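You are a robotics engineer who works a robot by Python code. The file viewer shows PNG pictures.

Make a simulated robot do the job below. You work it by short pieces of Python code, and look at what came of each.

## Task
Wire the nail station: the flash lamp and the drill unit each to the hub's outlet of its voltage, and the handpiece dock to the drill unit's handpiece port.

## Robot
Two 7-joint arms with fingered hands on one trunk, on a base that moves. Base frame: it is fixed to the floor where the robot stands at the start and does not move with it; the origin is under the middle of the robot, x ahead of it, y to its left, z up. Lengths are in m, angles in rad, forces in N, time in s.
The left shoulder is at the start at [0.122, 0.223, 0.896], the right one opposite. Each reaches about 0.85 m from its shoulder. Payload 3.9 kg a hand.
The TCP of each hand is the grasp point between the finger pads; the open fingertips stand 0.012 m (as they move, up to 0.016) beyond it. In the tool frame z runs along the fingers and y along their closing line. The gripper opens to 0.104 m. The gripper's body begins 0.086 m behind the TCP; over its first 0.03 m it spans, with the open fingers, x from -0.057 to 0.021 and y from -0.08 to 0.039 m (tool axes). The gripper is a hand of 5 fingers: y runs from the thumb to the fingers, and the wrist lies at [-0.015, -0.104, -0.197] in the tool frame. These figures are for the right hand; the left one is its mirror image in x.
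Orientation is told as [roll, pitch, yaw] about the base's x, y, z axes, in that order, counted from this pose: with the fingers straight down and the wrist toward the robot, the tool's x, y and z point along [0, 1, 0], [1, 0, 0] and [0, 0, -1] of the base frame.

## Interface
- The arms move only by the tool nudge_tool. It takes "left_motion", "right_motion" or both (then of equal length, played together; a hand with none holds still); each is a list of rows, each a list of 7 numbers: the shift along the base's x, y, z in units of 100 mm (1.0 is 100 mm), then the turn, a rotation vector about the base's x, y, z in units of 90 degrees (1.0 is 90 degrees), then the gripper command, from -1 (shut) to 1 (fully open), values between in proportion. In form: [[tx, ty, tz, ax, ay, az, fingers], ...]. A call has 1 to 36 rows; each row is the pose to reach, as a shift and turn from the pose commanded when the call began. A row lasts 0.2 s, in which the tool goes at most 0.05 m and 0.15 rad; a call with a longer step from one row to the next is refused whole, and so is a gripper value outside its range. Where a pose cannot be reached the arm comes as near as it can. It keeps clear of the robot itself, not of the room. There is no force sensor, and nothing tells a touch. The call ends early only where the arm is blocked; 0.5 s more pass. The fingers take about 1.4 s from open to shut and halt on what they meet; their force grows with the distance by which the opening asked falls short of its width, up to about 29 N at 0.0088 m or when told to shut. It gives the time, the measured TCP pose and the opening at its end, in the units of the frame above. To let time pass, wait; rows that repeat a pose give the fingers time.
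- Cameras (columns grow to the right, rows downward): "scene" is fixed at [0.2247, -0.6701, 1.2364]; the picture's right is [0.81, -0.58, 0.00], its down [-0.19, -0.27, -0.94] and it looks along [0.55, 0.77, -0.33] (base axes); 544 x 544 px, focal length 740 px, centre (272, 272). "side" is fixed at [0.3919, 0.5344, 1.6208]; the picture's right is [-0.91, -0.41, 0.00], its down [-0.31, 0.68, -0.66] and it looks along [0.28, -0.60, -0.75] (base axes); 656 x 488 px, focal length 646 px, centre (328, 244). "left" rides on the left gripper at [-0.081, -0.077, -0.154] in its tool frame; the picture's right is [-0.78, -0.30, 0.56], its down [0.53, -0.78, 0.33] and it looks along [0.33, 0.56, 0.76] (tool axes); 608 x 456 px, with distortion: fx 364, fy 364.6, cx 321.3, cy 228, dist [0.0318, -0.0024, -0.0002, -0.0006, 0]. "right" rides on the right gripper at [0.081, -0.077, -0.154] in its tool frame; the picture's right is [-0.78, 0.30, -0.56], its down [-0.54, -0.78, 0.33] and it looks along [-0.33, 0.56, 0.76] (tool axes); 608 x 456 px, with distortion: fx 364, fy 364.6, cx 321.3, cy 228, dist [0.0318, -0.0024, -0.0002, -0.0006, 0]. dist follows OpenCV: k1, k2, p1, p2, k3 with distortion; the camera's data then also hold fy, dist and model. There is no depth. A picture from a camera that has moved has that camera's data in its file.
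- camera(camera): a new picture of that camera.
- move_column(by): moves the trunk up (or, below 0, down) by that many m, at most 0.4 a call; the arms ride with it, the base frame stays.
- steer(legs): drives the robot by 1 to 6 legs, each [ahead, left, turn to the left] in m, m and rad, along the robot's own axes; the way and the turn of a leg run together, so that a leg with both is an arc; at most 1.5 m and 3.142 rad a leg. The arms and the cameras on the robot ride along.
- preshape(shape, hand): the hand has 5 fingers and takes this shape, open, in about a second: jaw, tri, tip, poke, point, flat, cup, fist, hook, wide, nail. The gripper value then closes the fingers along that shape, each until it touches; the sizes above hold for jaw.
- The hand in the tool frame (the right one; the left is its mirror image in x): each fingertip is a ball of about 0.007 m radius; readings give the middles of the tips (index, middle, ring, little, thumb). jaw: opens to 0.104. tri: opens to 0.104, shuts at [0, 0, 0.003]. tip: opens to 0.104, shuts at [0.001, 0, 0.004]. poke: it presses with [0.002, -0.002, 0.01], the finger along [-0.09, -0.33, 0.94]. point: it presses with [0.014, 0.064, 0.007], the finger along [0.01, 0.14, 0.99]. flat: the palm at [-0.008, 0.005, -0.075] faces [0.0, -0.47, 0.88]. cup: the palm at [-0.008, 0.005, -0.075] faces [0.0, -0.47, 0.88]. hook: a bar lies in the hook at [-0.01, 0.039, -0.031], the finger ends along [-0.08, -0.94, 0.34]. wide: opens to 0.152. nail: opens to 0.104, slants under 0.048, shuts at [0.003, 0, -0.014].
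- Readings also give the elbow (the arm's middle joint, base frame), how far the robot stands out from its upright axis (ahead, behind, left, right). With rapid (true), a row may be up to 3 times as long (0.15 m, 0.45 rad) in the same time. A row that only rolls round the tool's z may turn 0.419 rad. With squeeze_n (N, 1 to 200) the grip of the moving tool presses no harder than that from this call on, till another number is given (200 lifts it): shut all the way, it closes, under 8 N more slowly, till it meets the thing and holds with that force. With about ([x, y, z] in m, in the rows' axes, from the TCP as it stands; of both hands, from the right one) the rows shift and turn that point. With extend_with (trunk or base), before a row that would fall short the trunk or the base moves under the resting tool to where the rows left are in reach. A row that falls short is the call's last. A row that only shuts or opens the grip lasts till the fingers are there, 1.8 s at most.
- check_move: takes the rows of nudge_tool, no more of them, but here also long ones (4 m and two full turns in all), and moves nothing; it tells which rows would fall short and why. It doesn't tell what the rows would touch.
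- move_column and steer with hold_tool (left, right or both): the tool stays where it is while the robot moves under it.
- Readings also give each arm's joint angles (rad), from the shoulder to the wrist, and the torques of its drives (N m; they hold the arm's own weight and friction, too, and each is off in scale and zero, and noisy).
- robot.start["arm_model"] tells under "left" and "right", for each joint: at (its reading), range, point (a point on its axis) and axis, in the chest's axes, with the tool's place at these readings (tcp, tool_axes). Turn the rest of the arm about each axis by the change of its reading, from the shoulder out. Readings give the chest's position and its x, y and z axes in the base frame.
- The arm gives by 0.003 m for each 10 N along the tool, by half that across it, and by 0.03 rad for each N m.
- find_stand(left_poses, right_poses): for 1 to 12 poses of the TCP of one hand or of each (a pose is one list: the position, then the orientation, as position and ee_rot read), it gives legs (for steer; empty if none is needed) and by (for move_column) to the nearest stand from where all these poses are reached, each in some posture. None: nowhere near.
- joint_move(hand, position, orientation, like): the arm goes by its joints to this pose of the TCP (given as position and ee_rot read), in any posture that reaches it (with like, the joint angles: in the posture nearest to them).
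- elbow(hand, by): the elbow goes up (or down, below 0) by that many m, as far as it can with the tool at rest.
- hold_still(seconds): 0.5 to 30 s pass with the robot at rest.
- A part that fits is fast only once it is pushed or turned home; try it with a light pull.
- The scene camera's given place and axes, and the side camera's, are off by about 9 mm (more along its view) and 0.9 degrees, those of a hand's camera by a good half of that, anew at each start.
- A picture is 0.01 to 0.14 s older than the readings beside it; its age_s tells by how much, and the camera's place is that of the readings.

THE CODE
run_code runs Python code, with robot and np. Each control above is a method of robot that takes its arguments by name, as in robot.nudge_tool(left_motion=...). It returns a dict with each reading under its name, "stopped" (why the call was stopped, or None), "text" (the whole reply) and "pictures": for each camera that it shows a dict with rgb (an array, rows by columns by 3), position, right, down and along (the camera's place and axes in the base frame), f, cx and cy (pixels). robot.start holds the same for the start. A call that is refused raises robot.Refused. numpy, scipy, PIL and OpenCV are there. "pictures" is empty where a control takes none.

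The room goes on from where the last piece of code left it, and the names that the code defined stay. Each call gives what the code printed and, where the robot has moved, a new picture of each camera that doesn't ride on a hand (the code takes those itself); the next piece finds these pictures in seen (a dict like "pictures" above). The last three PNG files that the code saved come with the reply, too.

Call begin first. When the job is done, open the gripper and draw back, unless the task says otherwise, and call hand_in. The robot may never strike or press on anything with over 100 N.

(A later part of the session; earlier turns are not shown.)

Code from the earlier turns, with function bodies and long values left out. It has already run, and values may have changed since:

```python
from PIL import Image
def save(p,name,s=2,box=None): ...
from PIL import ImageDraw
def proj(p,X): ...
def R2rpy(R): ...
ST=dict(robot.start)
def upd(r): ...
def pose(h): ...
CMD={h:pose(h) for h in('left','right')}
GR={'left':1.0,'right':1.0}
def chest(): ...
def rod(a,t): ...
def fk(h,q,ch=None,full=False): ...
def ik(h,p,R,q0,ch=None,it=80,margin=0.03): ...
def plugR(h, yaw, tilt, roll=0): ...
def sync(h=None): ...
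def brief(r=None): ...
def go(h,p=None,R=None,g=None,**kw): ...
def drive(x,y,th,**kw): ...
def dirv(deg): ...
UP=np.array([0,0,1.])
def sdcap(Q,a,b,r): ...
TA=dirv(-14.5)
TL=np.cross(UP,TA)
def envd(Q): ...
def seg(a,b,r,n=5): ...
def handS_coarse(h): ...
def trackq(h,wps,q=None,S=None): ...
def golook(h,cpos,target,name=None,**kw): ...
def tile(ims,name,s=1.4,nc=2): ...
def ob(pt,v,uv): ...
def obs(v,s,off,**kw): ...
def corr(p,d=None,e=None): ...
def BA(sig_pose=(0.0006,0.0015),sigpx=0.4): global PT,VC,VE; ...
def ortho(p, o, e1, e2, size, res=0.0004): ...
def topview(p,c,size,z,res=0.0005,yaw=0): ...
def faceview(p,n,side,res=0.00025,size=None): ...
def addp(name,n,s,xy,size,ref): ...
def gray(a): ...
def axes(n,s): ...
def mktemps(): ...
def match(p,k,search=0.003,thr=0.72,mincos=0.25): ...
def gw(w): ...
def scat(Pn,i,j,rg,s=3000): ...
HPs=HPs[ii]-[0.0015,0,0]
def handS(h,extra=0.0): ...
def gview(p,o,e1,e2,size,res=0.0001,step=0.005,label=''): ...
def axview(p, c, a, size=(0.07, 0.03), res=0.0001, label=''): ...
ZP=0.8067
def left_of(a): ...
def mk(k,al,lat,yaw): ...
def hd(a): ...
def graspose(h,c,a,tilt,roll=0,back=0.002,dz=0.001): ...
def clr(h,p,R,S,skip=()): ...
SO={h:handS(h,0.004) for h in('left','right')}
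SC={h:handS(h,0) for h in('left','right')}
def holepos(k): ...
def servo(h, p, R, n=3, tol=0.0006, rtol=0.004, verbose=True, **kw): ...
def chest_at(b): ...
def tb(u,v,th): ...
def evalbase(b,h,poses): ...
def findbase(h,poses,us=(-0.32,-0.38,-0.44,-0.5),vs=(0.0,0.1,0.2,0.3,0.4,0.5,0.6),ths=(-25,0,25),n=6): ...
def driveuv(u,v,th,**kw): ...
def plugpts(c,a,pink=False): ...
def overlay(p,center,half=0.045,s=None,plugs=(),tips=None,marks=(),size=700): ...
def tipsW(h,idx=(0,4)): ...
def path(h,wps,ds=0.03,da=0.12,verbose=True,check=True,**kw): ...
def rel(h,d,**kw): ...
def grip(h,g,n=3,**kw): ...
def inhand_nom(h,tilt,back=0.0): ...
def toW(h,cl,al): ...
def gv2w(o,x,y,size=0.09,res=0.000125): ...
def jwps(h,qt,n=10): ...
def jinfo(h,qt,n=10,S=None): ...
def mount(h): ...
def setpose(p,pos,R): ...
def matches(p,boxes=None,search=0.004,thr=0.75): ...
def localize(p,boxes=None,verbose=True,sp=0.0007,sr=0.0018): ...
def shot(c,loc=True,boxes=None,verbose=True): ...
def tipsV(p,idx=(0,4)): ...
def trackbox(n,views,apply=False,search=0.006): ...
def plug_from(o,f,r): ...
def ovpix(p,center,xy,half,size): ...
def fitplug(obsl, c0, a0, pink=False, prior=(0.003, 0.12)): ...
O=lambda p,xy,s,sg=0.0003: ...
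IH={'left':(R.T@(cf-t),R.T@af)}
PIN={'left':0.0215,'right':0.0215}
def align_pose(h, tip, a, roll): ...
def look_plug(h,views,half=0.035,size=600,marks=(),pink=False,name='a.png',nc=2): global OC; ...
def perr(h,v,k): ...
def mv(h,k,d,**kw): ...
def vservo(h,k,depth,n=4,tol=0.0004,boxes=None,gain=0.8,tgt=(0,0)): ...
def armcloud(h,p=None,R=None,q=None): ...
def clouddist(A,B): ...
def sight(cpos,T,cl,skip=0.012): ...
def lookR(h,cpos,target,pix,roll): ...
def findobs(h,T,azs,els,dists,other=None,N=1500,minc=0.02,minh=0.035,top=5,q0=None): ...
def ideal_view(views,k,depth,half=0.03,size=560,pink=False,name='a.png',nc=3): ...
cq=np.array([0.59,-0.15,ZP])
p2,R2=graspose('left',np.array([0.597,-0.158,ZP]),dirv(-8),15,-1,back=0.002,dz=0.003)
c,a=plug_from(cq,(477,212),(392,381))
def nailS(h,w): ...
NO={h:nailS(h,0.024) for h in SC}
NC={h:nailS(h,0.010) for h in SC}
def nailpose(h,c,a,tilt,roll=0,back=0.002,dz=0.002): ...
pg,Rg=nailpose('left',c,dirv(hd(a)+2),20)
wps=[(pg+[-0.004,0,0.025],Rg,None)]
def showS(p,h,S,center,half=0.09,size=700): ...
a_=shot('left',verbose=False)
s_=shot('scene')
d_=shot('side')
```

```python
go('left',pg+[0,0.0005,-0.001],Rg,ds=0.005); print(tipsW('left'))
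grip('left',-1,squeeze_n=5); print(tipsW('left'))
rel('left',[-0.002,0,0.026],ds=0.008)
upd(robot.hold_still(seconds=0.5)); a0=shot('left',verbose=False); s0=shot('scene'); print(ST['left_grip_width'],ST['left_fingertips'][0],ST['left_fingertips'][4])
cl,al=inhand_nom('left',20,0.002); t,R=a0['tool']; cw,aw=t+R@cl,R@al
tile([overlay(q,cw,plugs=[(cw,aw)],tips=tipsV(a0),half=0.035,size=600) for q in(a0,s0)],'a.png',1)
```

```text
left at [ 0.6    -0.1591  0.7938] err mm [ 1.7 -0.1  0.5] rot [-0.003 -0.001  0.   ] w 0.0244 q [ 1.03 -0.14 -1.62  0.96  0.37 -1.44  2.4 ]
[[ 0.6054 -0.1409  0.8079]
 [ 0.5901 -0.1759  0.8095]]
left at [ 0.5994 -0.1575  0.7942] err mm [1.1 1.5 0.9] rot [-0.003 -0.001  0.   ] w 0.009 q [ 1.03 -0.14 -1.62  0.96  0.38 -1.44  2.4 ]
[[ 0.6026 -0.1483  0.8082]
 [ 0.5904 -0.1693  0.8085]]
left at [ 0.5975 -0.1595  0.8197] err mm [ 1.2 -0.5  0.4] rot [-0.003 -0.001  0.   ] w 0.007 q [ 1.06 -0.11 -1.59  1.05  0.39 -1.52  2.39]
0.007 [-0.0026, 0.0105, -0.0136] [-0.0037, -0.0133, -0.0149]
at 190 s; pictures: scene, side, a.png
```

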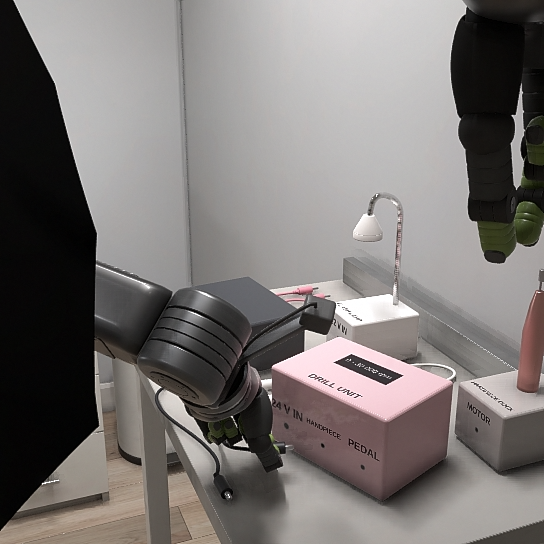

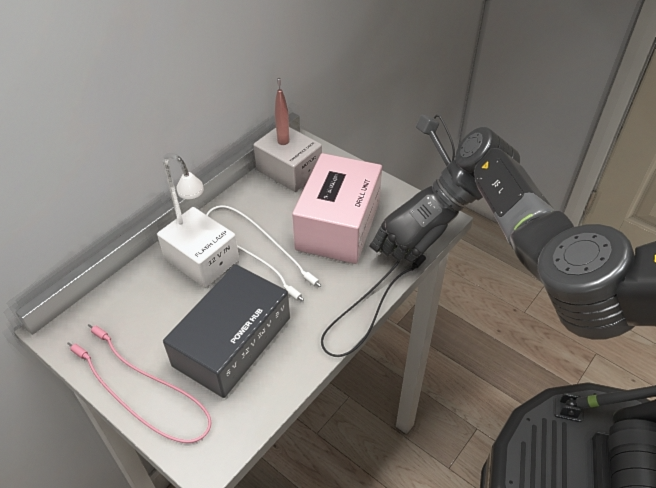

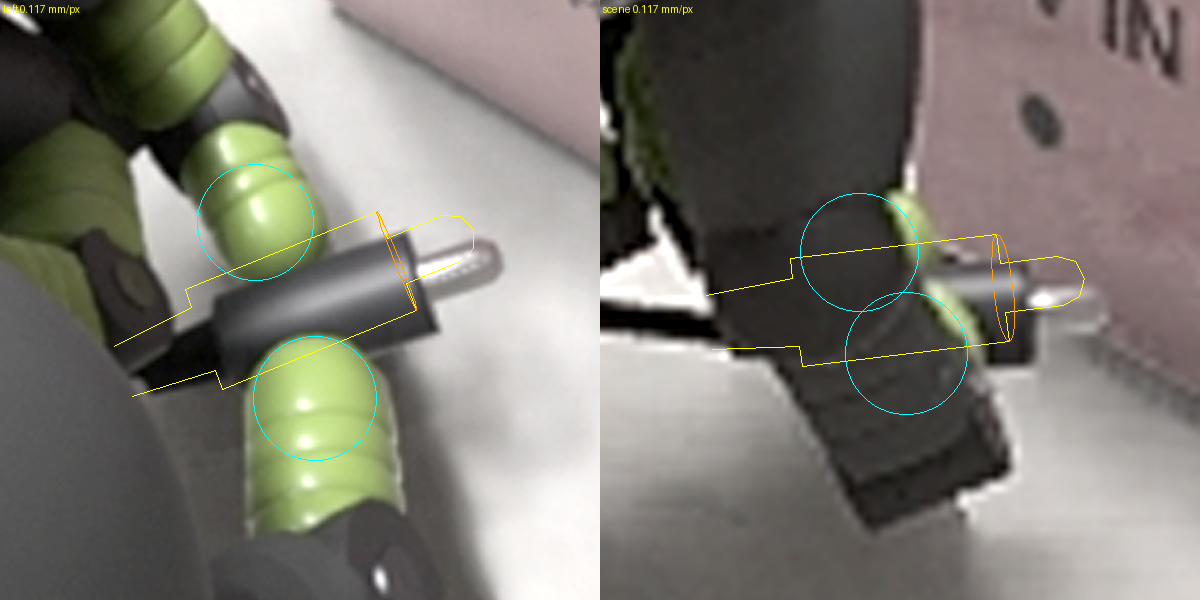

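```python
rel('left',[0,0,-0.016],ds=0.008)
ims=[]
def snapih(lbl):
    a_=shot('left',loc=False); t,R=a_['tool']; cw,aw=t+R@cl,R@al; print(lbl,ST['left_grip_width'],ST['left_fingertips'][0],ST['left_fingertips'][4])
    ims.append(overlay(a_,cw,plugs=[(cw,aw)],half=0.03,size=500))
snapih('start')
p0=CMD['left'][0].copy()
wig=[(p0+d,None,None) for d in np.array([[0,0.006,0],[0,0,0.004],[-0.006,0,0],[0,0,0]]*6)]
path('left',wig); snapih('5N wig')
path('left',wig,squeeze_n=12); snapih('12N wig')
path('left',wig); snapih('12N wig2')
tile(ims,'a.png',1,2)
```

```text
left at [ 0.5977 -0.1606  0.8028] err mm [ 1.4 -1.6 -0.5] rot [-0.003 -0.001  0.   ] w 0.007 q [ 1.03 -0.12 -1.6   1.    0.37 -1.48  2.4 ]
start 0.007 [-0.0026, 0.0105, -0.0136] [-0.0037, -0.0133, -0.0149]
left at [ 0.5984 -0.1578  0.803 ] err mm [ 2.1  1.2 -0.3] rot [-0.    -0.001  0.002] w 0.007 q [ 1.04 -0.12 -1.61  1.    0.38 -1.48  2.4 ]
5N wig 0.007 [-0.0026, 0.0105, -0.0136] [-0.0037, -0.0133, -0.0149]
left at [ 0.5967 -0.1596  0.8036] err mm [ 0.4 -0.6  0.3] rot [-0.    -0.001  0.002] w 0.0057 q [ 1.04 -0.12 -1.61  1.    0.37 -1.48  2.4 ]
12N wig 0.0057 [-0.0029, 0.0082, -0.0137] [-0.0037, -0.0133, -0.0149]
left at [ 0.597  -0.1599  0.8034] err mm [ 0.7 -0.9  0.1] rot [-0.001 -0.     0.   ] w 0.0057 q [ 1.04 -0.12 -1.62  1.    0.39 -1.48  2.4 ]
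12N wig2 0.0057 [-0.0029, 0.0082, -0.0137] [-0.0037, -0.0133, -0.0149]
at 207 s; pictures: scene, side, a.png
```

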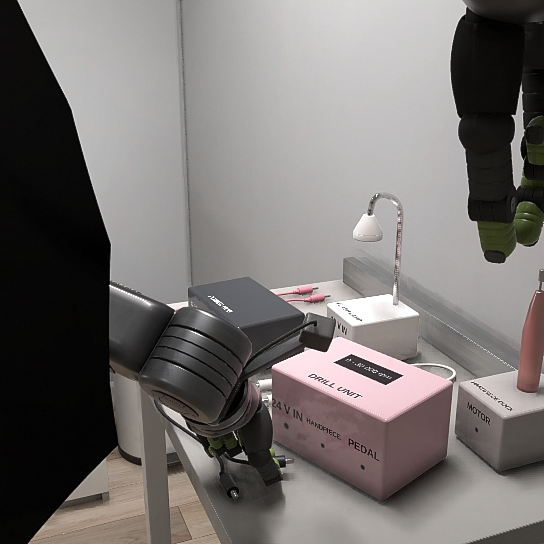

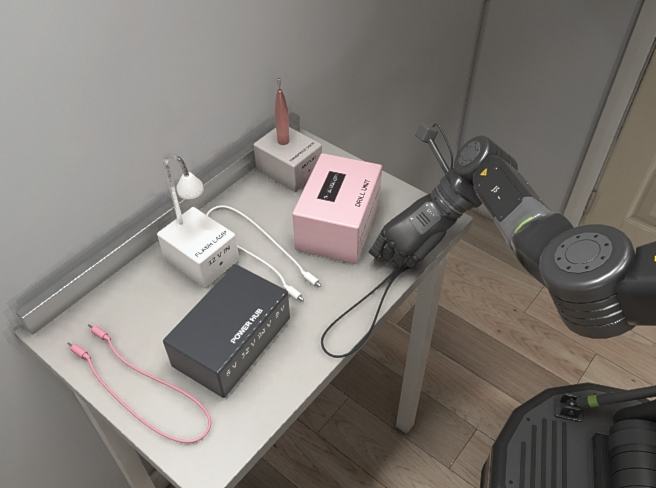

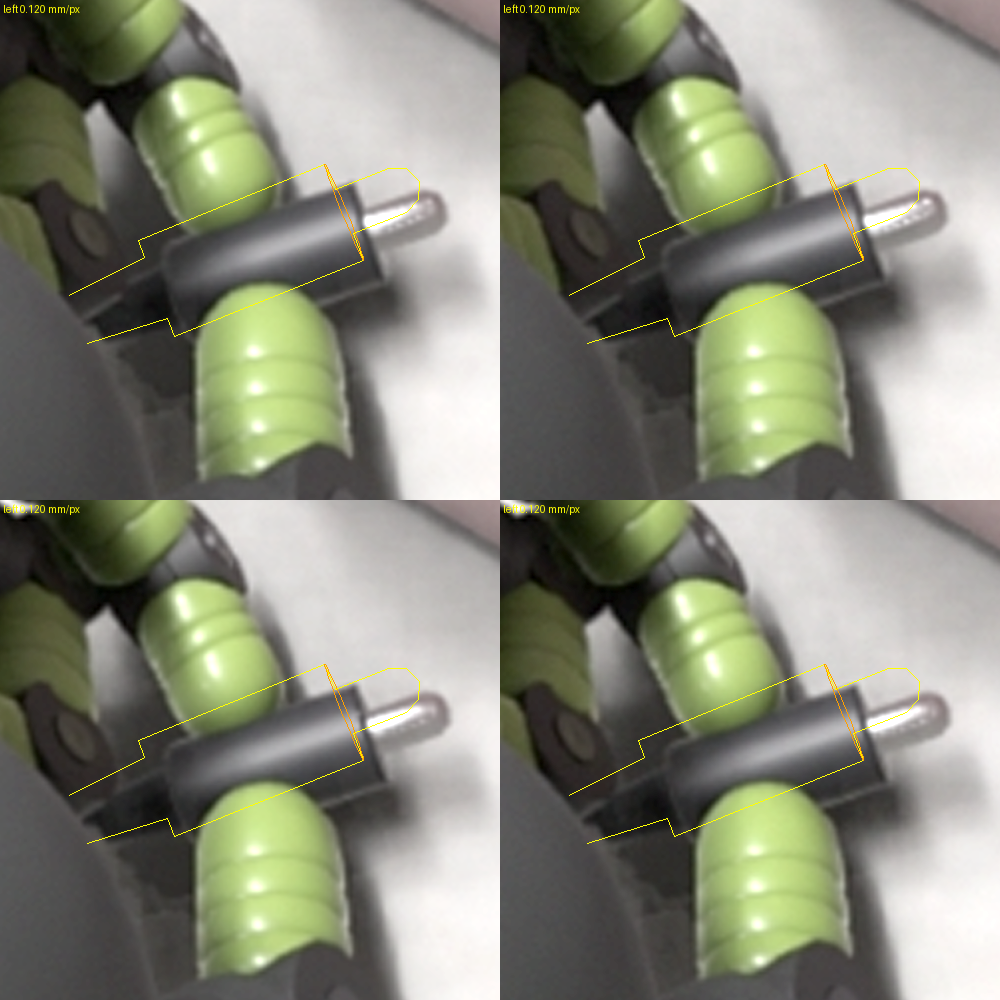

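```python
t,R=a0['tool']; cw,aw=t+R@cl,R@al
O=lambda p,xy,s,sg=0.0003:(p,ovpix(p,cw,xy,0.035,600),s,sg)
cf,af=fitplug([O(a0,(501,260),0.0215),O(a0,(425,281),0.012),O(a0,(232,343),-0.012),O(s0,(501,308),0.0215,0.0008),O(s0,(431,313),0.012,0.0005)],cw,aw)
IH['left']=(R.T@(cf-t)+[0,-0.0003,0.0003],R.T@af); print(IH,cl,al,'pitch',np.degrees(np.arcsin(af[2])),hd(af))
X,ah=holepos('d24')
for roll in(10,0,-10,-20):
    pp,Rp=align_pose('left',X-0.012*ah,ah,roll)
    print(roll,trackq('left',[(CMD['left'][0]+[0,0,0.02],None,None),(pp,Rp,None),(pp+0.02*ah,Rp,None)],S=NC['left']),clr('left',pp+0.0215*ah,Rp,NC['left']))
```

```text
fit res [ 1.  -0.8 -0.3  0.6 -0.5 -0.   1.1 -0.5 -1.3  0.3  0.4 -0.7 -0.9 -1.   0.6]
{'left': (array([-0.006 , -0.0032, -0.0099]), array([-0.9557, -0.12  ,  0.2687]))} [-0.005  -0.0014 -0.0136] [-0.9397  0.      0.342 ] pitch 4.3792951651254155 -31.629248063491602
10 (array([ 1.1258, -0.3714, -1.6397,  0.4698,  0.6165, -1.7385,  2.6724]), np.float64(0.04950548593378469), (0.0036923622972750165, 'drill'), np.float64(0.02999999999999997)) drill 2 table 19
0 (array([ 1.1725, -0.3714, -1.7143,  0.4419,  0.8309, -1.6142,  2.6785]), np.float64(0.029225740123677083), (0.003692362297275086, 'drill'), np.float64(0.02999999999999997)) drill 2 table 24
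-10 (array([ 1.1672, -0.3714, -1.5695,  0.392 ,  0.8127, -1.5176,  2.6206]), np.float64(0.007124403450839379), (0.0036923622972751553, 'drill'), np.float64(0.02999999999999997)) drill 2 table 21
-20 (array([ 1.093 , -0.2503, -1.2683,  0.585 ,  0.6284, -1.5252,  2.6001]), np.float64(0.00013619883673485664), (0.0036923622972751275, 'drill'), np.float64(0.15115876233323539)) drill 2 table 15
at 207 s; pictures: none, as the robot has not moved
```

```python
pp,Rp=align_pose('left',X-0.012*ah,ah,-5)
res=findbase('left',[pose('left'),(pp,Rp),(pp+0.02*ah,Rp)],vs=(-0.12,-0.06,0),us=(-0.33,-0.36,-0.39),ths=(15,25,35))
rel('left',[0,0,0.015])
```

```text
0.25 (-0.39, -0.12, 25) [ 1.16 -0.01 -1.57  0.85  0.75 -1.66  2.68]
0.25 (-0.36, -0.12, 35) [ 1.14 -0.15 -1.59  0.82  0.7  -1.65  2.63]
0.23 (-0.33, -0.12, 35) [ 1.11 -0.04 -1.58  1.05  0.68 -1.73  2.71]
0.19 (-0.39, -0.06, 25) [ 1.13 -0.12 -1.56  0.82  0.73 -1.71  2.74]
0.18 (-0.36, -0.12, 25) [ 1.13  0.1  -1.57  1.07  0.74 -1.73  2.77]
0.16 (-0.33, -0.06, 35) [ 1.08 -0.15 -1.58  1.03  0.66 -1.79  2.77]
left at [ 0.5978 -0.1589  0.8183] err mm [ 1.5  0.1 -0. ] rot [-0.003  0.     0.   ] w 0.0057 q [ 1.06 -0.11 -1.6   1.06  0.4  -1.52  2.4 ]
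at 208 s; pictures: scene, side
```

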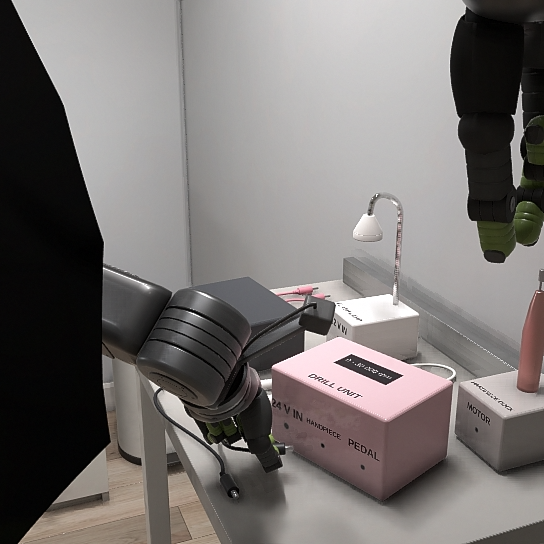

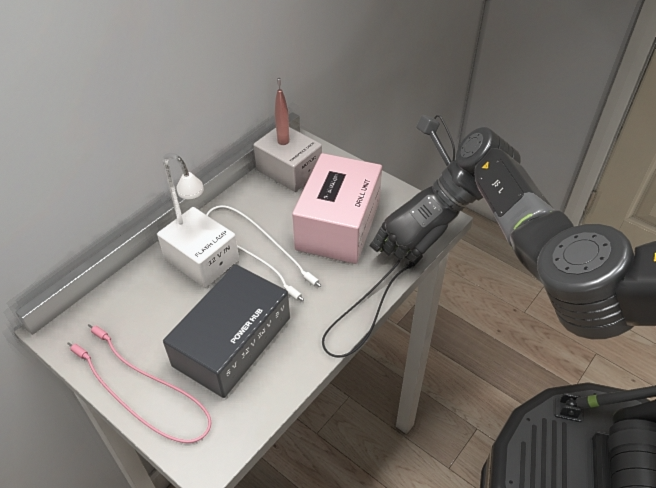

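```python
b=np.array(ST['robot x, y, heading']); bb=b[:2]+0.038*TA[:2]
drive(bb[0],bb[1],b[2],hold_tool='left'); brief()
for roll in(0,-5,-10):
    pp,Rp=align_pose('left',X-0.010*ah,ah,roll)
    print(roll,trackq('left',[(pp,Rp,None),(pp+0.02*ah,Rp,None)],S=NC['left']))
pp,Rp=align_pose('left',X-0.010*ah,ah,-8)
path('left',[(pp-0.008*ah,Rp,None),(pp,Rp,None)],ds=0.01,da=0.1); upd(robot.hold_still(seconds=0.5))
a_=shot('left'); s_=shot('scene'); e=perr('left',a_,'d24')
cw,aw=look_plug('left',[a_,s_],marks=[X],half=0.03,size=700); save(a_,'b.png',1.5)
```

```text
base [0.0921, -0.2002, 0.184] stopped None stands [0.533, 0.335, 0.276, 0.619]
t 209.7 stopped None
  left [ 0.5957 -0.1599  0.8195] [-0.352  0.     1.14 ] w 0.0059 q [ 1.044 -0.012 -1.63   1.269  0.384 -1.614  2.473]
  right [ 0.5418 -0.4834  1.1485] [ 0.001 -0.003  0.184] w 0.017 q [ 2.419  1.47  -2.054  2.175  1.415 -1.323  0.723]
0 (array([ 1.1089, -0.3714, -1.5699,  0.4883,  0.6579, -1.6969,  2.684 ]), np.float64(0.003115588745280965), (0.0016923622972750425, 'drill'), np.float64(0.02999999999999997))
-5 (array([ 1.0626, -0.3044, -1.3867,  0.6047,  0.5223, -1.7154,  2.6701]), np.float64(0.00010718524323014112), (0.001692362297275098, 'drill'), np.float64(0.09700150706331118))
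-10 (array([ 1.0498, -0.2271, -1.3494,  0.7323,  0.5505, -1.7075,  2.6918]), np.float64(5.063327409985267e-05), (0.0016923622972751119, 'drill'), np.float64(0.17436934051747097))
left at [ 0.5991 -0.1362  0.8198] err mm [-0.4  0.1  1.1] rot [ 0.001  0.003 -0.003] w 0.0061 q [ 1.04 -0.18 -1.41  0.86  0.59 -1.78  2.76]
left loc [-2.  -1.4  1.   0.8 -0.9 -0. ] {'dD': 0.02}
pin tip mm (in,left,up) [-12.47   2.72   0.56] yaw,pitch deg -0.2 -0.2
at 213 s; pictures: scene, side, a.png, b.png
```

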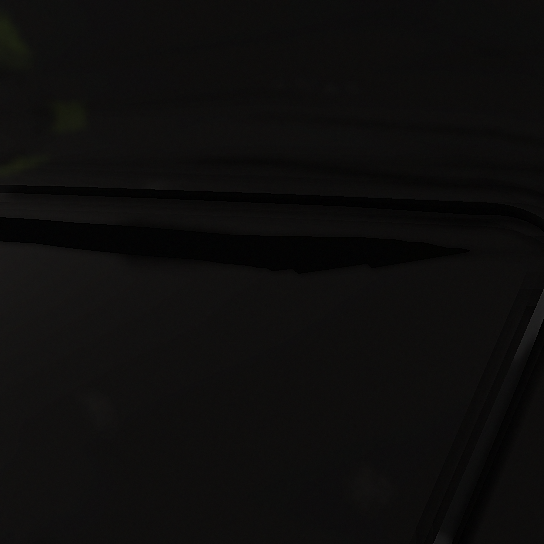

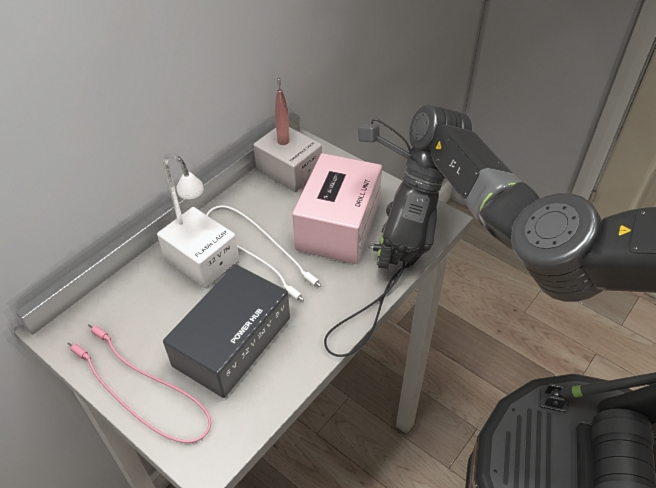

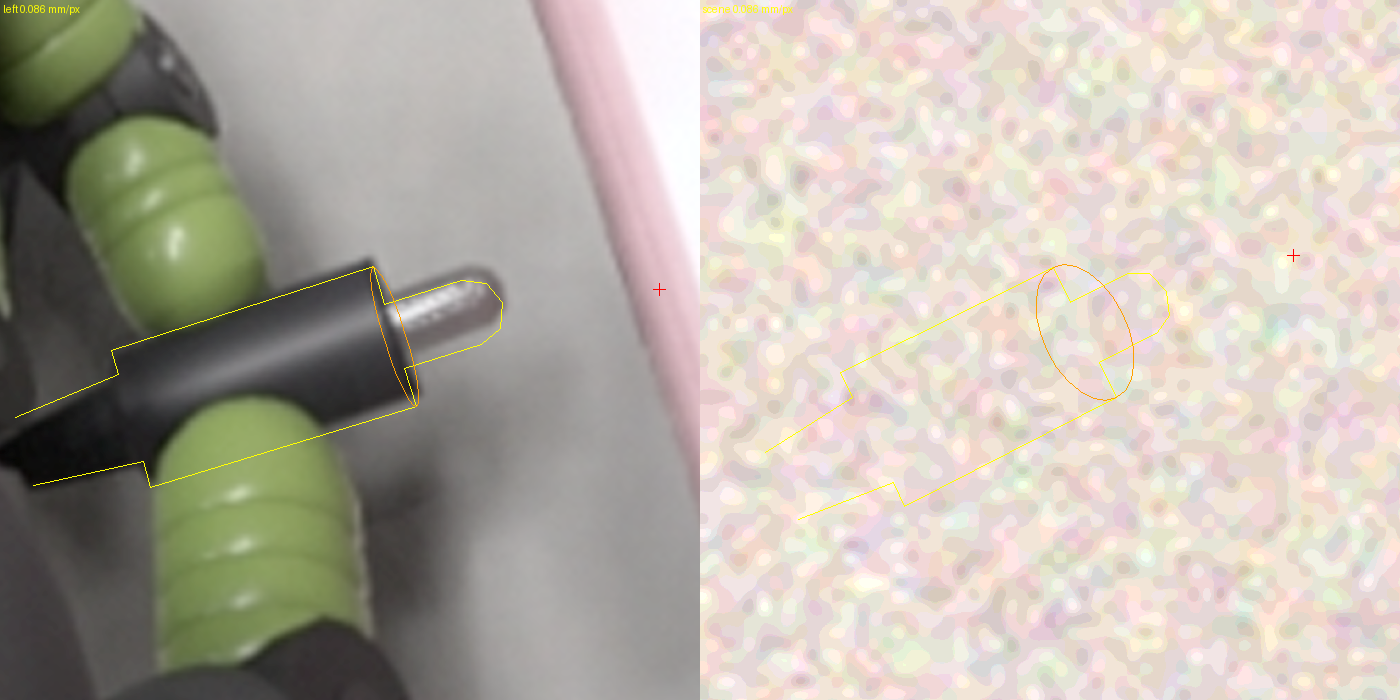

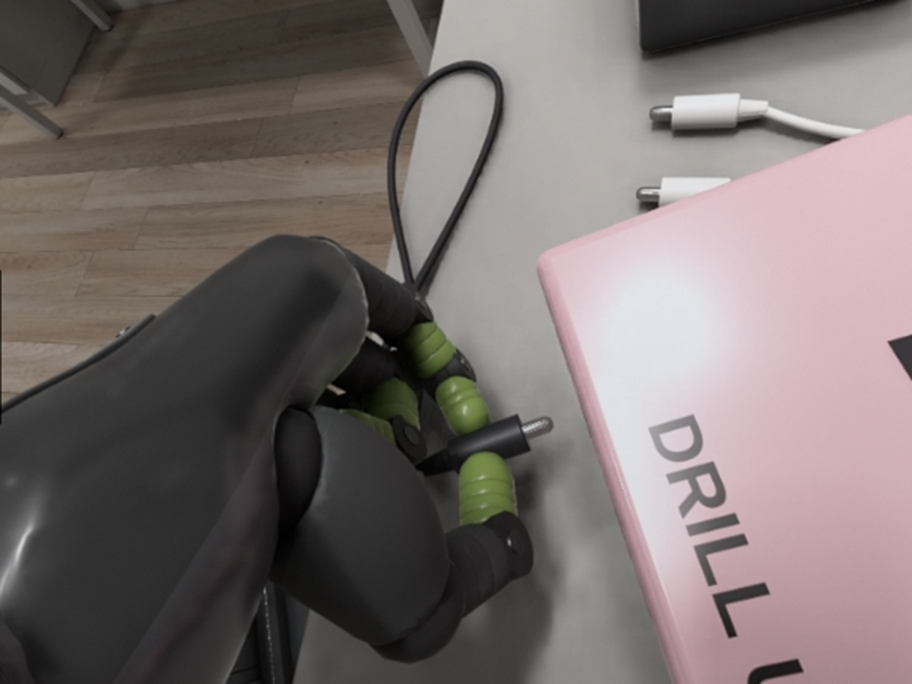

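```python
HS={'left':NC['left'],'right':SC['right']}
def thin(S): return np.vstack([S[S[:,3]<0.002][::6],S[S[:,3]>=0.002]])
def armcloud(h,p=None,R=None,q=None):
    if p is None: p,R=pose(h); q=ST[h+'_joint angles']
    S=thin(HS[h]); Q=p+S[:,:3]@R.T; r=S[:,3]+0.003
    _,_,pt,_=fk(h,q,None,True); e=np.array(seg(pt[3],pt[5],0.06,7)+seg(pt[1],pt[3],0.065,6))
    return np.vstack([Q,e[:,:3]]),np.r_[r,e[:,3]]
res=findobs('right',X-0.004*ah,(-102,-94),(3,25),(0.16,0.32),N=3000,top=10)
res2=findobs('right',X-0.004*ah,(-102,-94),(3,25),(0.16,0.32),N=3000,top=10,q0=np.array([0.3,0.7,-0.3,1.5,0,0,0]))
```

```text
[0, 2241, 1, 0, 671] 87
az -98 el 4 d 0.27 roll -56 [ 76. 122.] [ 0.7004 -0.2686  0.9212] [ 0.57  0.33 -0.14  0.8  -0.93  1.36  0.46] (0.021309285066134123, 'drill') 0.062 0.65
az -98 el 9 d 0.27 roll -62 [130.  65.] [ 0.7104 -0.2628  0.9236] [ 0.52  0.47 -0.37  1.09 -0.89  1.    0.47] (0.024292182933163375, 'drill') 0.049 0.87
az -94 el 11 d 0.27 roll -58 [ 90. 124.] [ 0.7044 -0.249   0.9358] [ 0.81  0.59 -0.96  0.87 -0.3   1.14  0.28] (0.027063858796725765, 'drill') 0.046 0.83
az -99 el 4 d 0.26 roll -130 [ 82. 317.] [ 0.5237 -0.2156  0.867 ] [ 1.04  0.84 -1.74  1.45  2.83 -0.84  2.07] (0.03212070562171654, 'table') 0.036 0.03
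az -97 el 3 d 0.32 roll -62 [257.  54.] [ 0.7134 -0.3105  0.8763] [ 0.58  0.66 -0.7   1.07 -0.65  0.86  0.28] (0.03460085537315627, 'drill') 0.092 1.03
az -97 el 6 d 0.31 roll -42 [202.  73.] [ 0.719  -0.3029  0.866 ] [ 0.99  0.7  -1.55  0.84  0.17  0.96  0.26] (0.030432308038251768, 'drill') 0.103 0.8
az -97 el 20 d 0.28 roll -163 [154. 282.] [ 0.5469 -0.2284  0.8552] [ 1.26  0.89 -1.98  1.7   2.28 -0.31  2.17] (0.020191113426847207, 'table') 0.043 0.59
az -101 el 6 d 0.30 roll -28 [ 90. 262.] [ 0.6722 -0.2798  0.9125] [ 1.08  0.49 -2.09  0.51  0.86  1.61  0.35] (0.02058009924803844, 'drill') 0.067 0.4
az -101 el 4 d 0.28 roll -127 [119. 310.] [ 0.5305 -0.2263  0.8667] [ 1.    0.89 -1.7   1.51  2.83 -0.74  2.11] (0.03334787149720897, 'table') 0.042 0.03
az -101 el 14 d 0.28 roll -165 [105. 247.] [ 0.5169 -0.2293  0.8612] [ 1.09  0.95 -1.85  1.69  2.67 -0.4   1.73] (0.02043316913100257, 'table') 0.049 0.2
[0, 2302, 2, 0, 632] 64
az -100 el 4 d 0.29 roll -64 [128. 129.] [ 0.6762 -0.2773  0.9221] [ 0.64  0.69 -0.88  1.06 -0.24  1.06  0.07] (0.02900678394338645, 'drill') 0.047 0.95
az -102 el 7 d 0.29 roll -62 [83. 94.] [ 0.6896 -0.2846  0.933 ] [ 0.6   0.71 -0.84  1.13 -0.16  0.94  0.11] (0.04278775668712613, 'drill') 0.05 1.07
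az -98 el 6 d 0.29 roll -119 [168. 254.] [ 0.5652 -0.2407  0.8912] [ 0.48  0.79 -0.81  1.46 -0.89  1.   -0.54] (0.05823428189430837, 'table') 0.036 1.01
az -100 el 4 d 0.30 roll -110 [257. 271.] [ 0.5928 -0.243   0.8616] [ 0.55  0.83 -0.98  1.51 -0.93  0.68 -0.4 ] (0.03496968068220374, 'table') 0.039 1.0
az -96 el 4 d 0.30 roll -66 [102.  77.] [ 0.7021 -0.2919  0.9298] [ 0.68  0.64 -0.85  0.92 -0.22  1.14  0.08] (0.04361419030508931, 'drill') 0.068 0.87
az -98 el 8 d 0.29 roll -138 [102. 323.] [ 0.5232 -0.2429  0.8571] [ 0.46  0.81 -0.85  1.55 -1.14  1.03 -0.67] (0.024530468603796596, 'table') 0.06 0.96
az -98 el 6 d 0.30 roll -145 [109. 230.] [ 0.5291 -0.2523  0.8844] [ 0.3   0.74 -0.6   1.49 -1.02  1.12 -0.93] (0.039451560165862376, 'table') 0.045 0.88
az -95 el 9 d 0.28 roll 179 [91. 83.] [ 0.4998 -0.2599  0.8898] [ 0.2   0.54 -0.32  1.35 -1.14  1.42 -1.56] (0.026193561815344612, 'table') 0.054 0.58
az -97 el 8 d 0.29 roll -173 [135. 109.] [ 0.5147 -0.2504  0.8969] [ 0.15  0.54 -0.31  1.44 -1.12  1.26 -1.44] (0.027861629445128457, 'table') 0.038 0.74
az -96 el 8 d 0.29 roll -133 [172. 294.] [ 0.5557 -0.2423  0.863 ] [ 0.5   0.81 -0.87  1.52 -1.11  0.93 -0.64] (0.029731096809636592, 'table') 0.051 0.99
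at 213 s; pictures: none, as the robot has not moved
```

```python
def qclear(h,q,cl=None):
    o='left' if h=='right' else 'right'; cl=cl if cl is not None else armcloud(o)
    p,R=fk(h,q); A=armcloud(h,p,R,q); d={k:float((v-A[1]).min()) for k,v in envd(A[0]).items()}
    d['other']=clouddist(A,cl); cp,cR=chest()
    d['torso']=float((sdcap(A[0][:-6],cp+[0,0,0.05],cp-[0,0,0.5],0.14)-A[1][:-6]).min())
    d['rwall']=float(((A[0]-np.array([0.2855,-1.0085,0]))@TL-A[1]).min())
    k=min(d,key=d.get); return d[k],k
def jcheck(h,qs,n=14,verbose=False):
    o='left' if h=='right' else 'right'; cl=armcloud(o); worst=(9,'')
    for qa,qb in zip(qs[:-1],qs[1:]):
        for s in np.linspace(0,1,n+1):
            q=np.array(qa)+(np.array(qb)-qa)*s; c=qclear(h,q,cl)
            if verbose: print(round(s,2),np.round(fk(h,q)[0],2),c)
            if c[0]<worst[0]: worst=c
    return worst
def jmove(h,q,p=None,R=None):
    if p is None: p,R=fk(h,q)
    r=upd(robot.joint_move(hand=h,position=[float(x) for x in p],orientation=[float(x) for x in R2rpy(R)],like=[float(x) for x in q])); CMD[h]=(np.array(p),R)
    print('jmove',r['stopped'],pose(h)[0]-p,np.round(ST[h+'_joint angles'],2))
    if r['stopped']: sync(h); raise RuntimeError(r['text'][:400])
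ob_=res2[1]; pv=ob_['p']+[-0.08,-0.13,0.08]; qv,e=ik('right',pv,ob_['R'],ob_['q']); print(qv,e)
print(jcheck('right',[np.array(ST['right_joint angles']),qv],verbose=True)); print(jcheck('right',[qv,ob_['q']]))
```

```text
[ 0.2858  1.1916 -0.6362  1.5378  0.0795  0.9871  0.1031] 5.027980379568274e-06
0.0 [ 0.54 -0.49  1.15] (0.18772050002643392, 'rwall')
0.07 [ 0.58 -0.48  1.15] (0.19254631562380897, 'rwall')
0.14 [ 0.62 -0.47  1.16] (0.19768785547900636, 'rwall')
0.21 [ 0.65 -0.46  1.16] (0.18836857484264574, 'wall')
0.29 [ 0.67 -0.45  1.17] (0.17012102223803358, 'wall')
0.36 [ 0.69 -0.43  1.17] (0.1576904174703333, 'wall')
0.43 [ 0.71 -0.42  1.17] (0.15110122049094243, 'wall')
0.5 [ 0.72 -0.41  1.16] (0.1499753624185164, 'wall')
0.57 [ 0.72 -0.41  1.15] (0.15205703366861795, 'wall')
0.64 [ 0.72 -0.4   1.14] (0.15845309442998884, 'wall')
0.71 [ 0.71 -0.4   1.12] (0.16632953540321477, 'wall')
0.79 [ 0.69 -0.4   1.1 ] (0.1502955410076625, 'other')
0.86 [ 0.67 -0.4   1.07] (0.1295448494235002, 'other')
0.93 [ 0.64 -0.4   1.04] (0.11564463541448222, 'other')
1.0 [ 0.61 -0.41  1.01] (0.1126632623795796, 'other')
(0.1126632623795796, 'other')
(0.03978770034936206, 'drill')
at 213 s; pictures: none, as the robot has not moved
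```

```python
jmove('right',qv,pv,ob_['R'])
go('right',ob_['p'],ob_['R'],ds=0.02); upd(robot.hold_still(seconds=0.5))
a_=shot('left'); o_=shot('right'); s_=shot('scene'); e=perr('left',a_,'d24')
cw,aw=look_plug('left',[a_,o_],marks=[X],half=0.03,size=700); save(o_,'b.png',1.5)
```

```text
jmove None [-0.0011  0.0001 -0.0009] [ 0.27  1.2  -0.63  1.54  0.09  1.    0.1 ]
right at [ 0.6879 -0.2828  0.933 ] err mm [-1.7  1.8  0. ] rot [0.005 0.    0.002] w 0.0173 q [ 0.58  0.71 -0.82  1.14 -0.17  0.94  0.11]
left loc [-2.  -1.4  1.   0.8 -0.9 -0. ] {'dD': 0.02}
right loc [ 0.4 -1.7 -0.   1.   1.4 -1.4] {'dH': 0.36, 'dP': 0.37, 'dhp': 0.3, 'dped': 0.47, 'dock': 0.06}
pin tip mm (in,left,up) [-11.96   2.53   0.22] yaw,pitch deg -0.2 -0.2
at 221 s; pictures: scene, side, a.png, b.png
```

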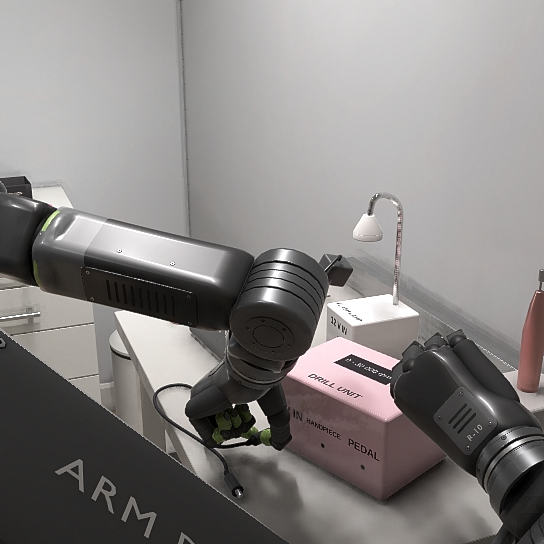

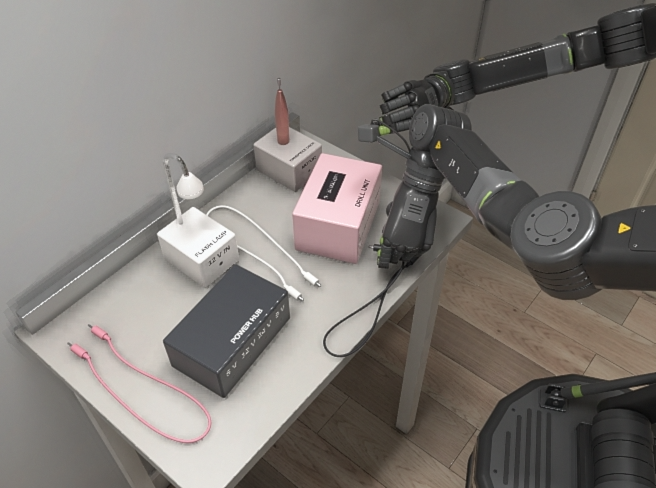

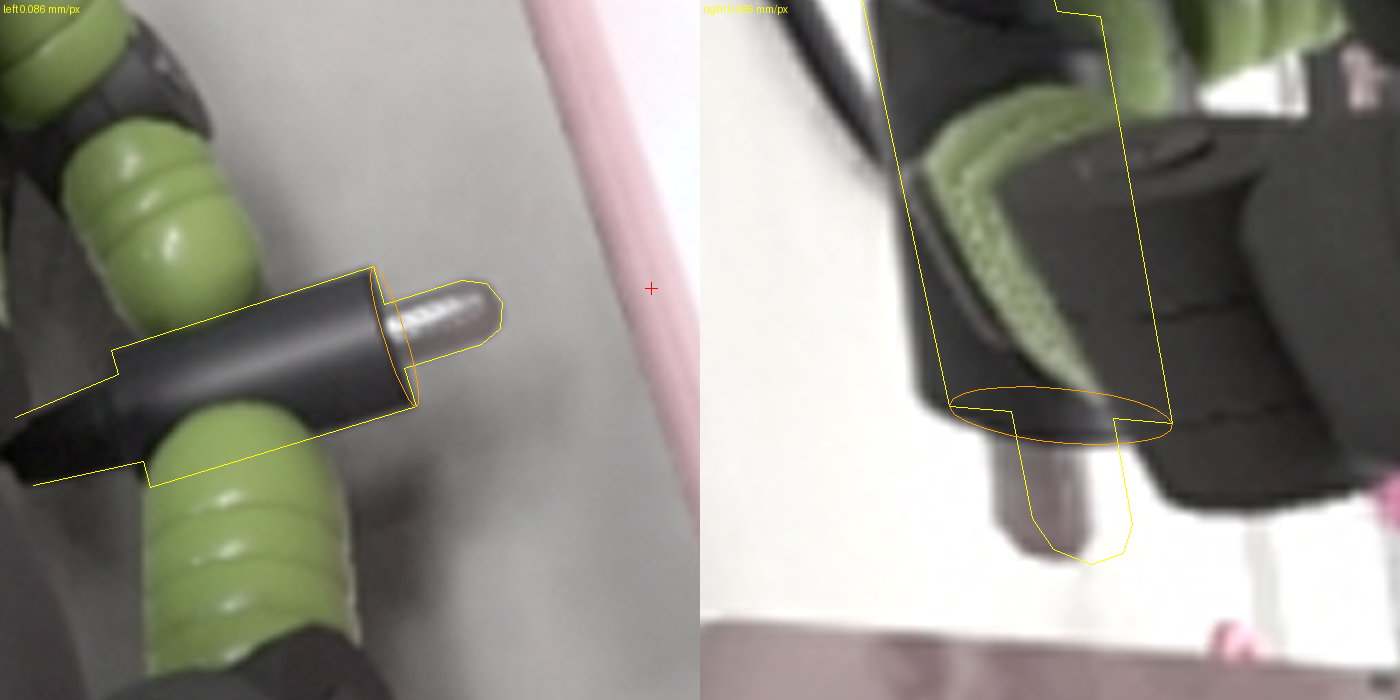

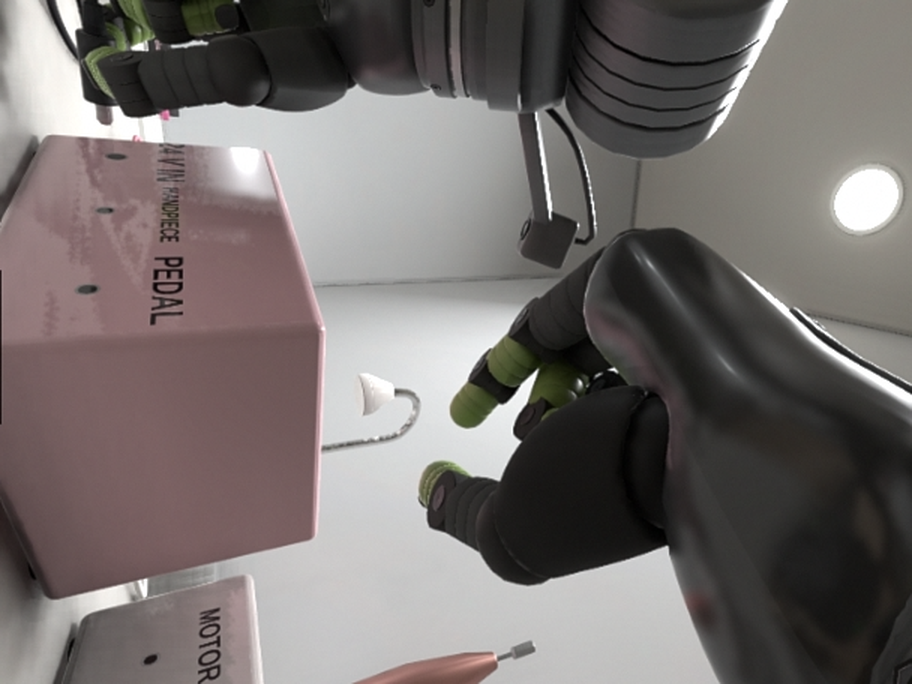

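```python
AXR=0.00007; AXC=-0.02; AXS=(0.06,0.028)
def axplane(p,k):
    X,ah=holepos(k); v=X-p['position']; n=v-(v@ah)*ah; n/=np.linalg.norm(n); e2=np.cross(n,ah)
    ref=UP if abs(e2[2])>0.6 else left_of(ah)
    if e2@ref>0: e2=-e2
    return X+AXC*ah,ah,e2
def axdiag(views,k,pink=False,name='a.png',plug=None):
    ims=[]
    for p in views:
        o,e1,e2=axplane(p,k); a=ortho(p,o,e1,e2,AXS,AXR); hi=np.percentile(a,99.5); im=Image.fromarray((255*np.clip(a/hi,0,1)**0.75).astype(np.uint8)); d=ImageDraw.Draw(im); cx,cy=im.width//2,im.height//2
        rp=0.00175 if pink else 0.00275
        for r,col in((rp,(255,0,0)),(-rp,(255,0,0)),(0.006,(0,200,255)),(-0.006,(0,200,255))):
            for x in range(0,im.width,14): d.line([(x,cy+r/AXR),(x+3,cy+r/AXR)],fill=col)
        for s in np.arange(-0.045,0.011,0.005):
            x=cx+(s-AXC)/AXR; d.line([(x,0),(x,im.height if abs(s)<1e-6 else 10)],fill=(0,255,0)); d.text((x+2,10),'%d'%round(s*1000),fill=(0,255,0))
        X,ah=holepos(k); d.text((3,im.height-14),'%s picture-up = left %.2f, up %.2f'%(p['name'],-e2@left_of(ah),-e2[2]),fill=(255,255,0))
        ims.append(im)
    tile(ims,name,1,2)
def axpix(p,k,xy):
    o,e1,e2=axplane(p,k); nx,ny=int(round(AXS[0]/AXR))//2,int(round(AXS[1]/AXR))//2
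    return proj(p,o+(xy[0]%(2*nx+1)-nx)*AXR*e1+(xy[1]%(2*ny+1)-ny)*AXR*e2)
axdiag([a_,o_],'d24')
```

```text
at 221 s; pictures: a.png
```

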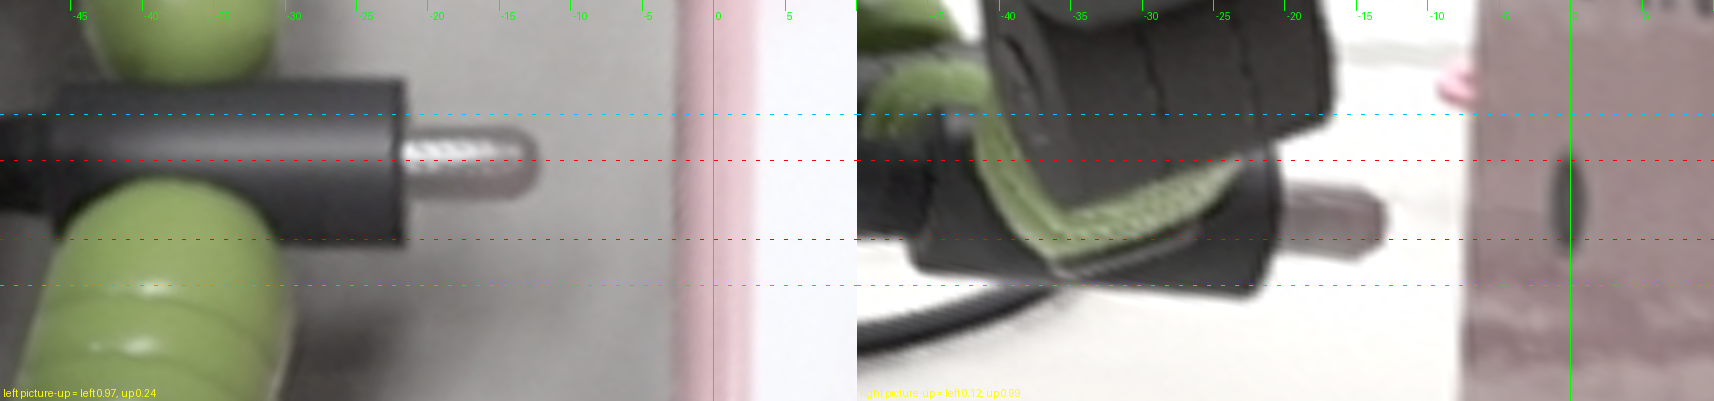

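```python
def refit(h,k,own,picks):
    # picks: (picture, (x,y) in the axis view, s, sigma)
    t,R=own['tool']; cw,aw=t+R@IH[h][0],R@IH[h][1]
    cf,af=fitplug([(p,axpix(p,k,xy),s,sg) for p,xy,s,sg in picks],cw,aw); IH[h]=(R.T@(cf-t),R.T@af); print(IH[h]); return perr(h,own,k)
def correct(h,k,own,depth,rot=True,tgt=(0,0),**kw):
    X,ah=holepos(k); t,R=own['tool']; aw=R@IH[h][1]; tip=t+R@(IH[h][0]+PIN[h]*IH[h][1])
    ax=np.cross(aw,ah); s=np.linalg.norm(ax); dR=rod(ax/s,np.arcsin(s)) if rot and s>0.01 else np.eye(3)
    tn=X+depth*ah+tgt[0]*left_of(ah)+tgt[1]*UP+dR@(t-tip)
    go(h,CMD[h][0]+tn-t,dR@CMD[h][1],ds=0.004,da=0.04,**kw); upd(robot.hold_still(seconds=0.5))
refit('left','d24',a_,[(a_,(542,162),0.0215,0.0003),(a_,(404,163),0.012,0.0003),(a_,(60,165),-0.012,0.0004),(o_,(1388,220),0.0215,0.0003),(o_,(1255,207),0.012,0.0003),(o_,(920,181),-0.012,0.0004)])
correct('left','d24',a_,-0.005)
a_=shot('left'); o_=shot('right',verbose=False); e=perr('left',a_,'d24'); axdiag([a_,o_],'d24')
```

```text
fit res [ 1.   0.1  1.6 -0.1  0.6  0.1  0.6 -1.  -0.1 -0.8  0.4 -0.7  0.  -0.  -0.   0.3 -0.7]
(array([-0.006 , -0.0033, -0.0097]), array([-0.936 , -0.0774,  0.3433]))
pin tip mm (in,left,up) [-11.98   3.06  -1.65] yaw,pitch deg 1.6 -4.9
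left at [ 0.6082 -0.1382  0.8177] err mm [ 0.6 -0.5 -0.5] rot [ 0.001  0.    -0.002] w 0.0057 q [ 1.04 -0.17 -1.46  0.91  0.54 -1.74  2.82]
left loc [-2.4 -1.5  0.9  0.8 -1.  -0. ] {'dD': 0.02}
pin tip mm (in,left,up) [-5.    0.06 -0.94] yaw,pitch deg 0.1 0.1
at 222 s; pictures: scene, side, a.png
```

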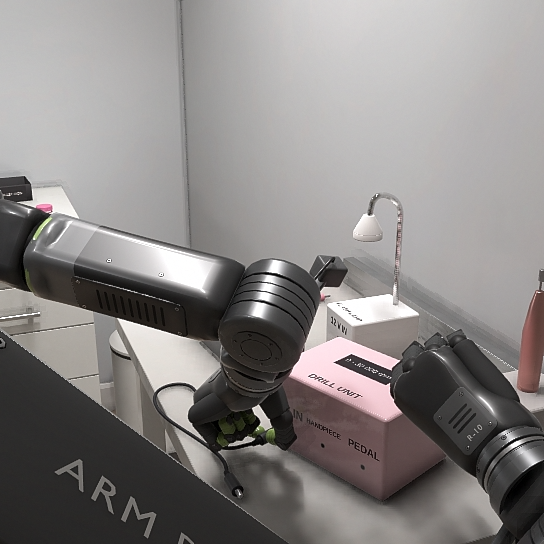

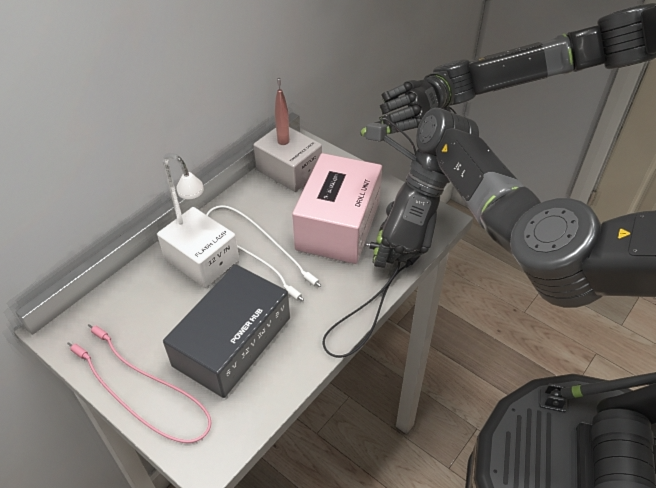

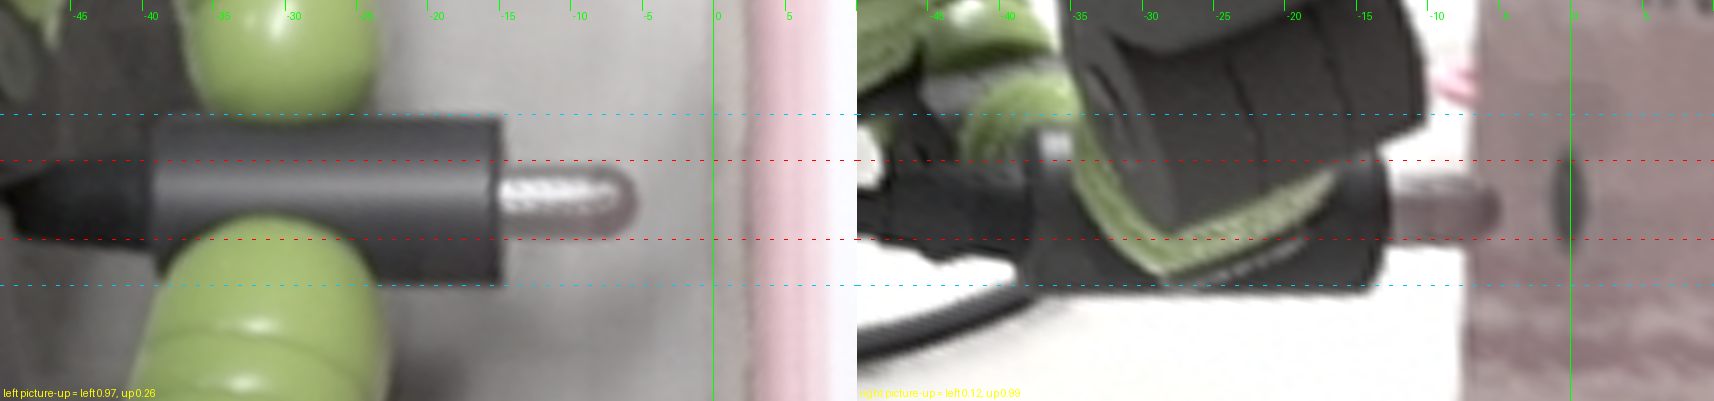

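```python
mv('left','d24',[0.0,0,0.0006]); mv('left','d24',[0.009,0,0.0],ds=0.0015,verbose=True); upd(robot.hold_still(seconds=0.5))
a_=shot('left'); o_=shot('right',verbose=False); s_=shot('scene'); e=perr('left',a_,'d24'); trackbox('drill',[s_]); axdiag([a_,o_],'d24')
```

```text
left at [ 0.6175 -0.1359  0.8179] err mm [ 0.9  0.7 -0.9] rot [-0.001 -0.    -0.002] w 0.0057 q [ 1.05 -0.18 -1.45  0.86  0.54 -1.71  2.79]
left loc [-2.4 -1.   0.7  0.7 -0.9  0.1] {'dD': 0.02}
pin tip mm (in,left,up) [ 3.11  0.58 -0.29] yaw,pitch deg 0.1 0.1
drill moved by mm,mm,deg [ 0.02  0.01 -0.03] n [7] rms px 0.04 from start [0. 0.] -0.0
at 225 s; pictures: scene, side, a.png
```

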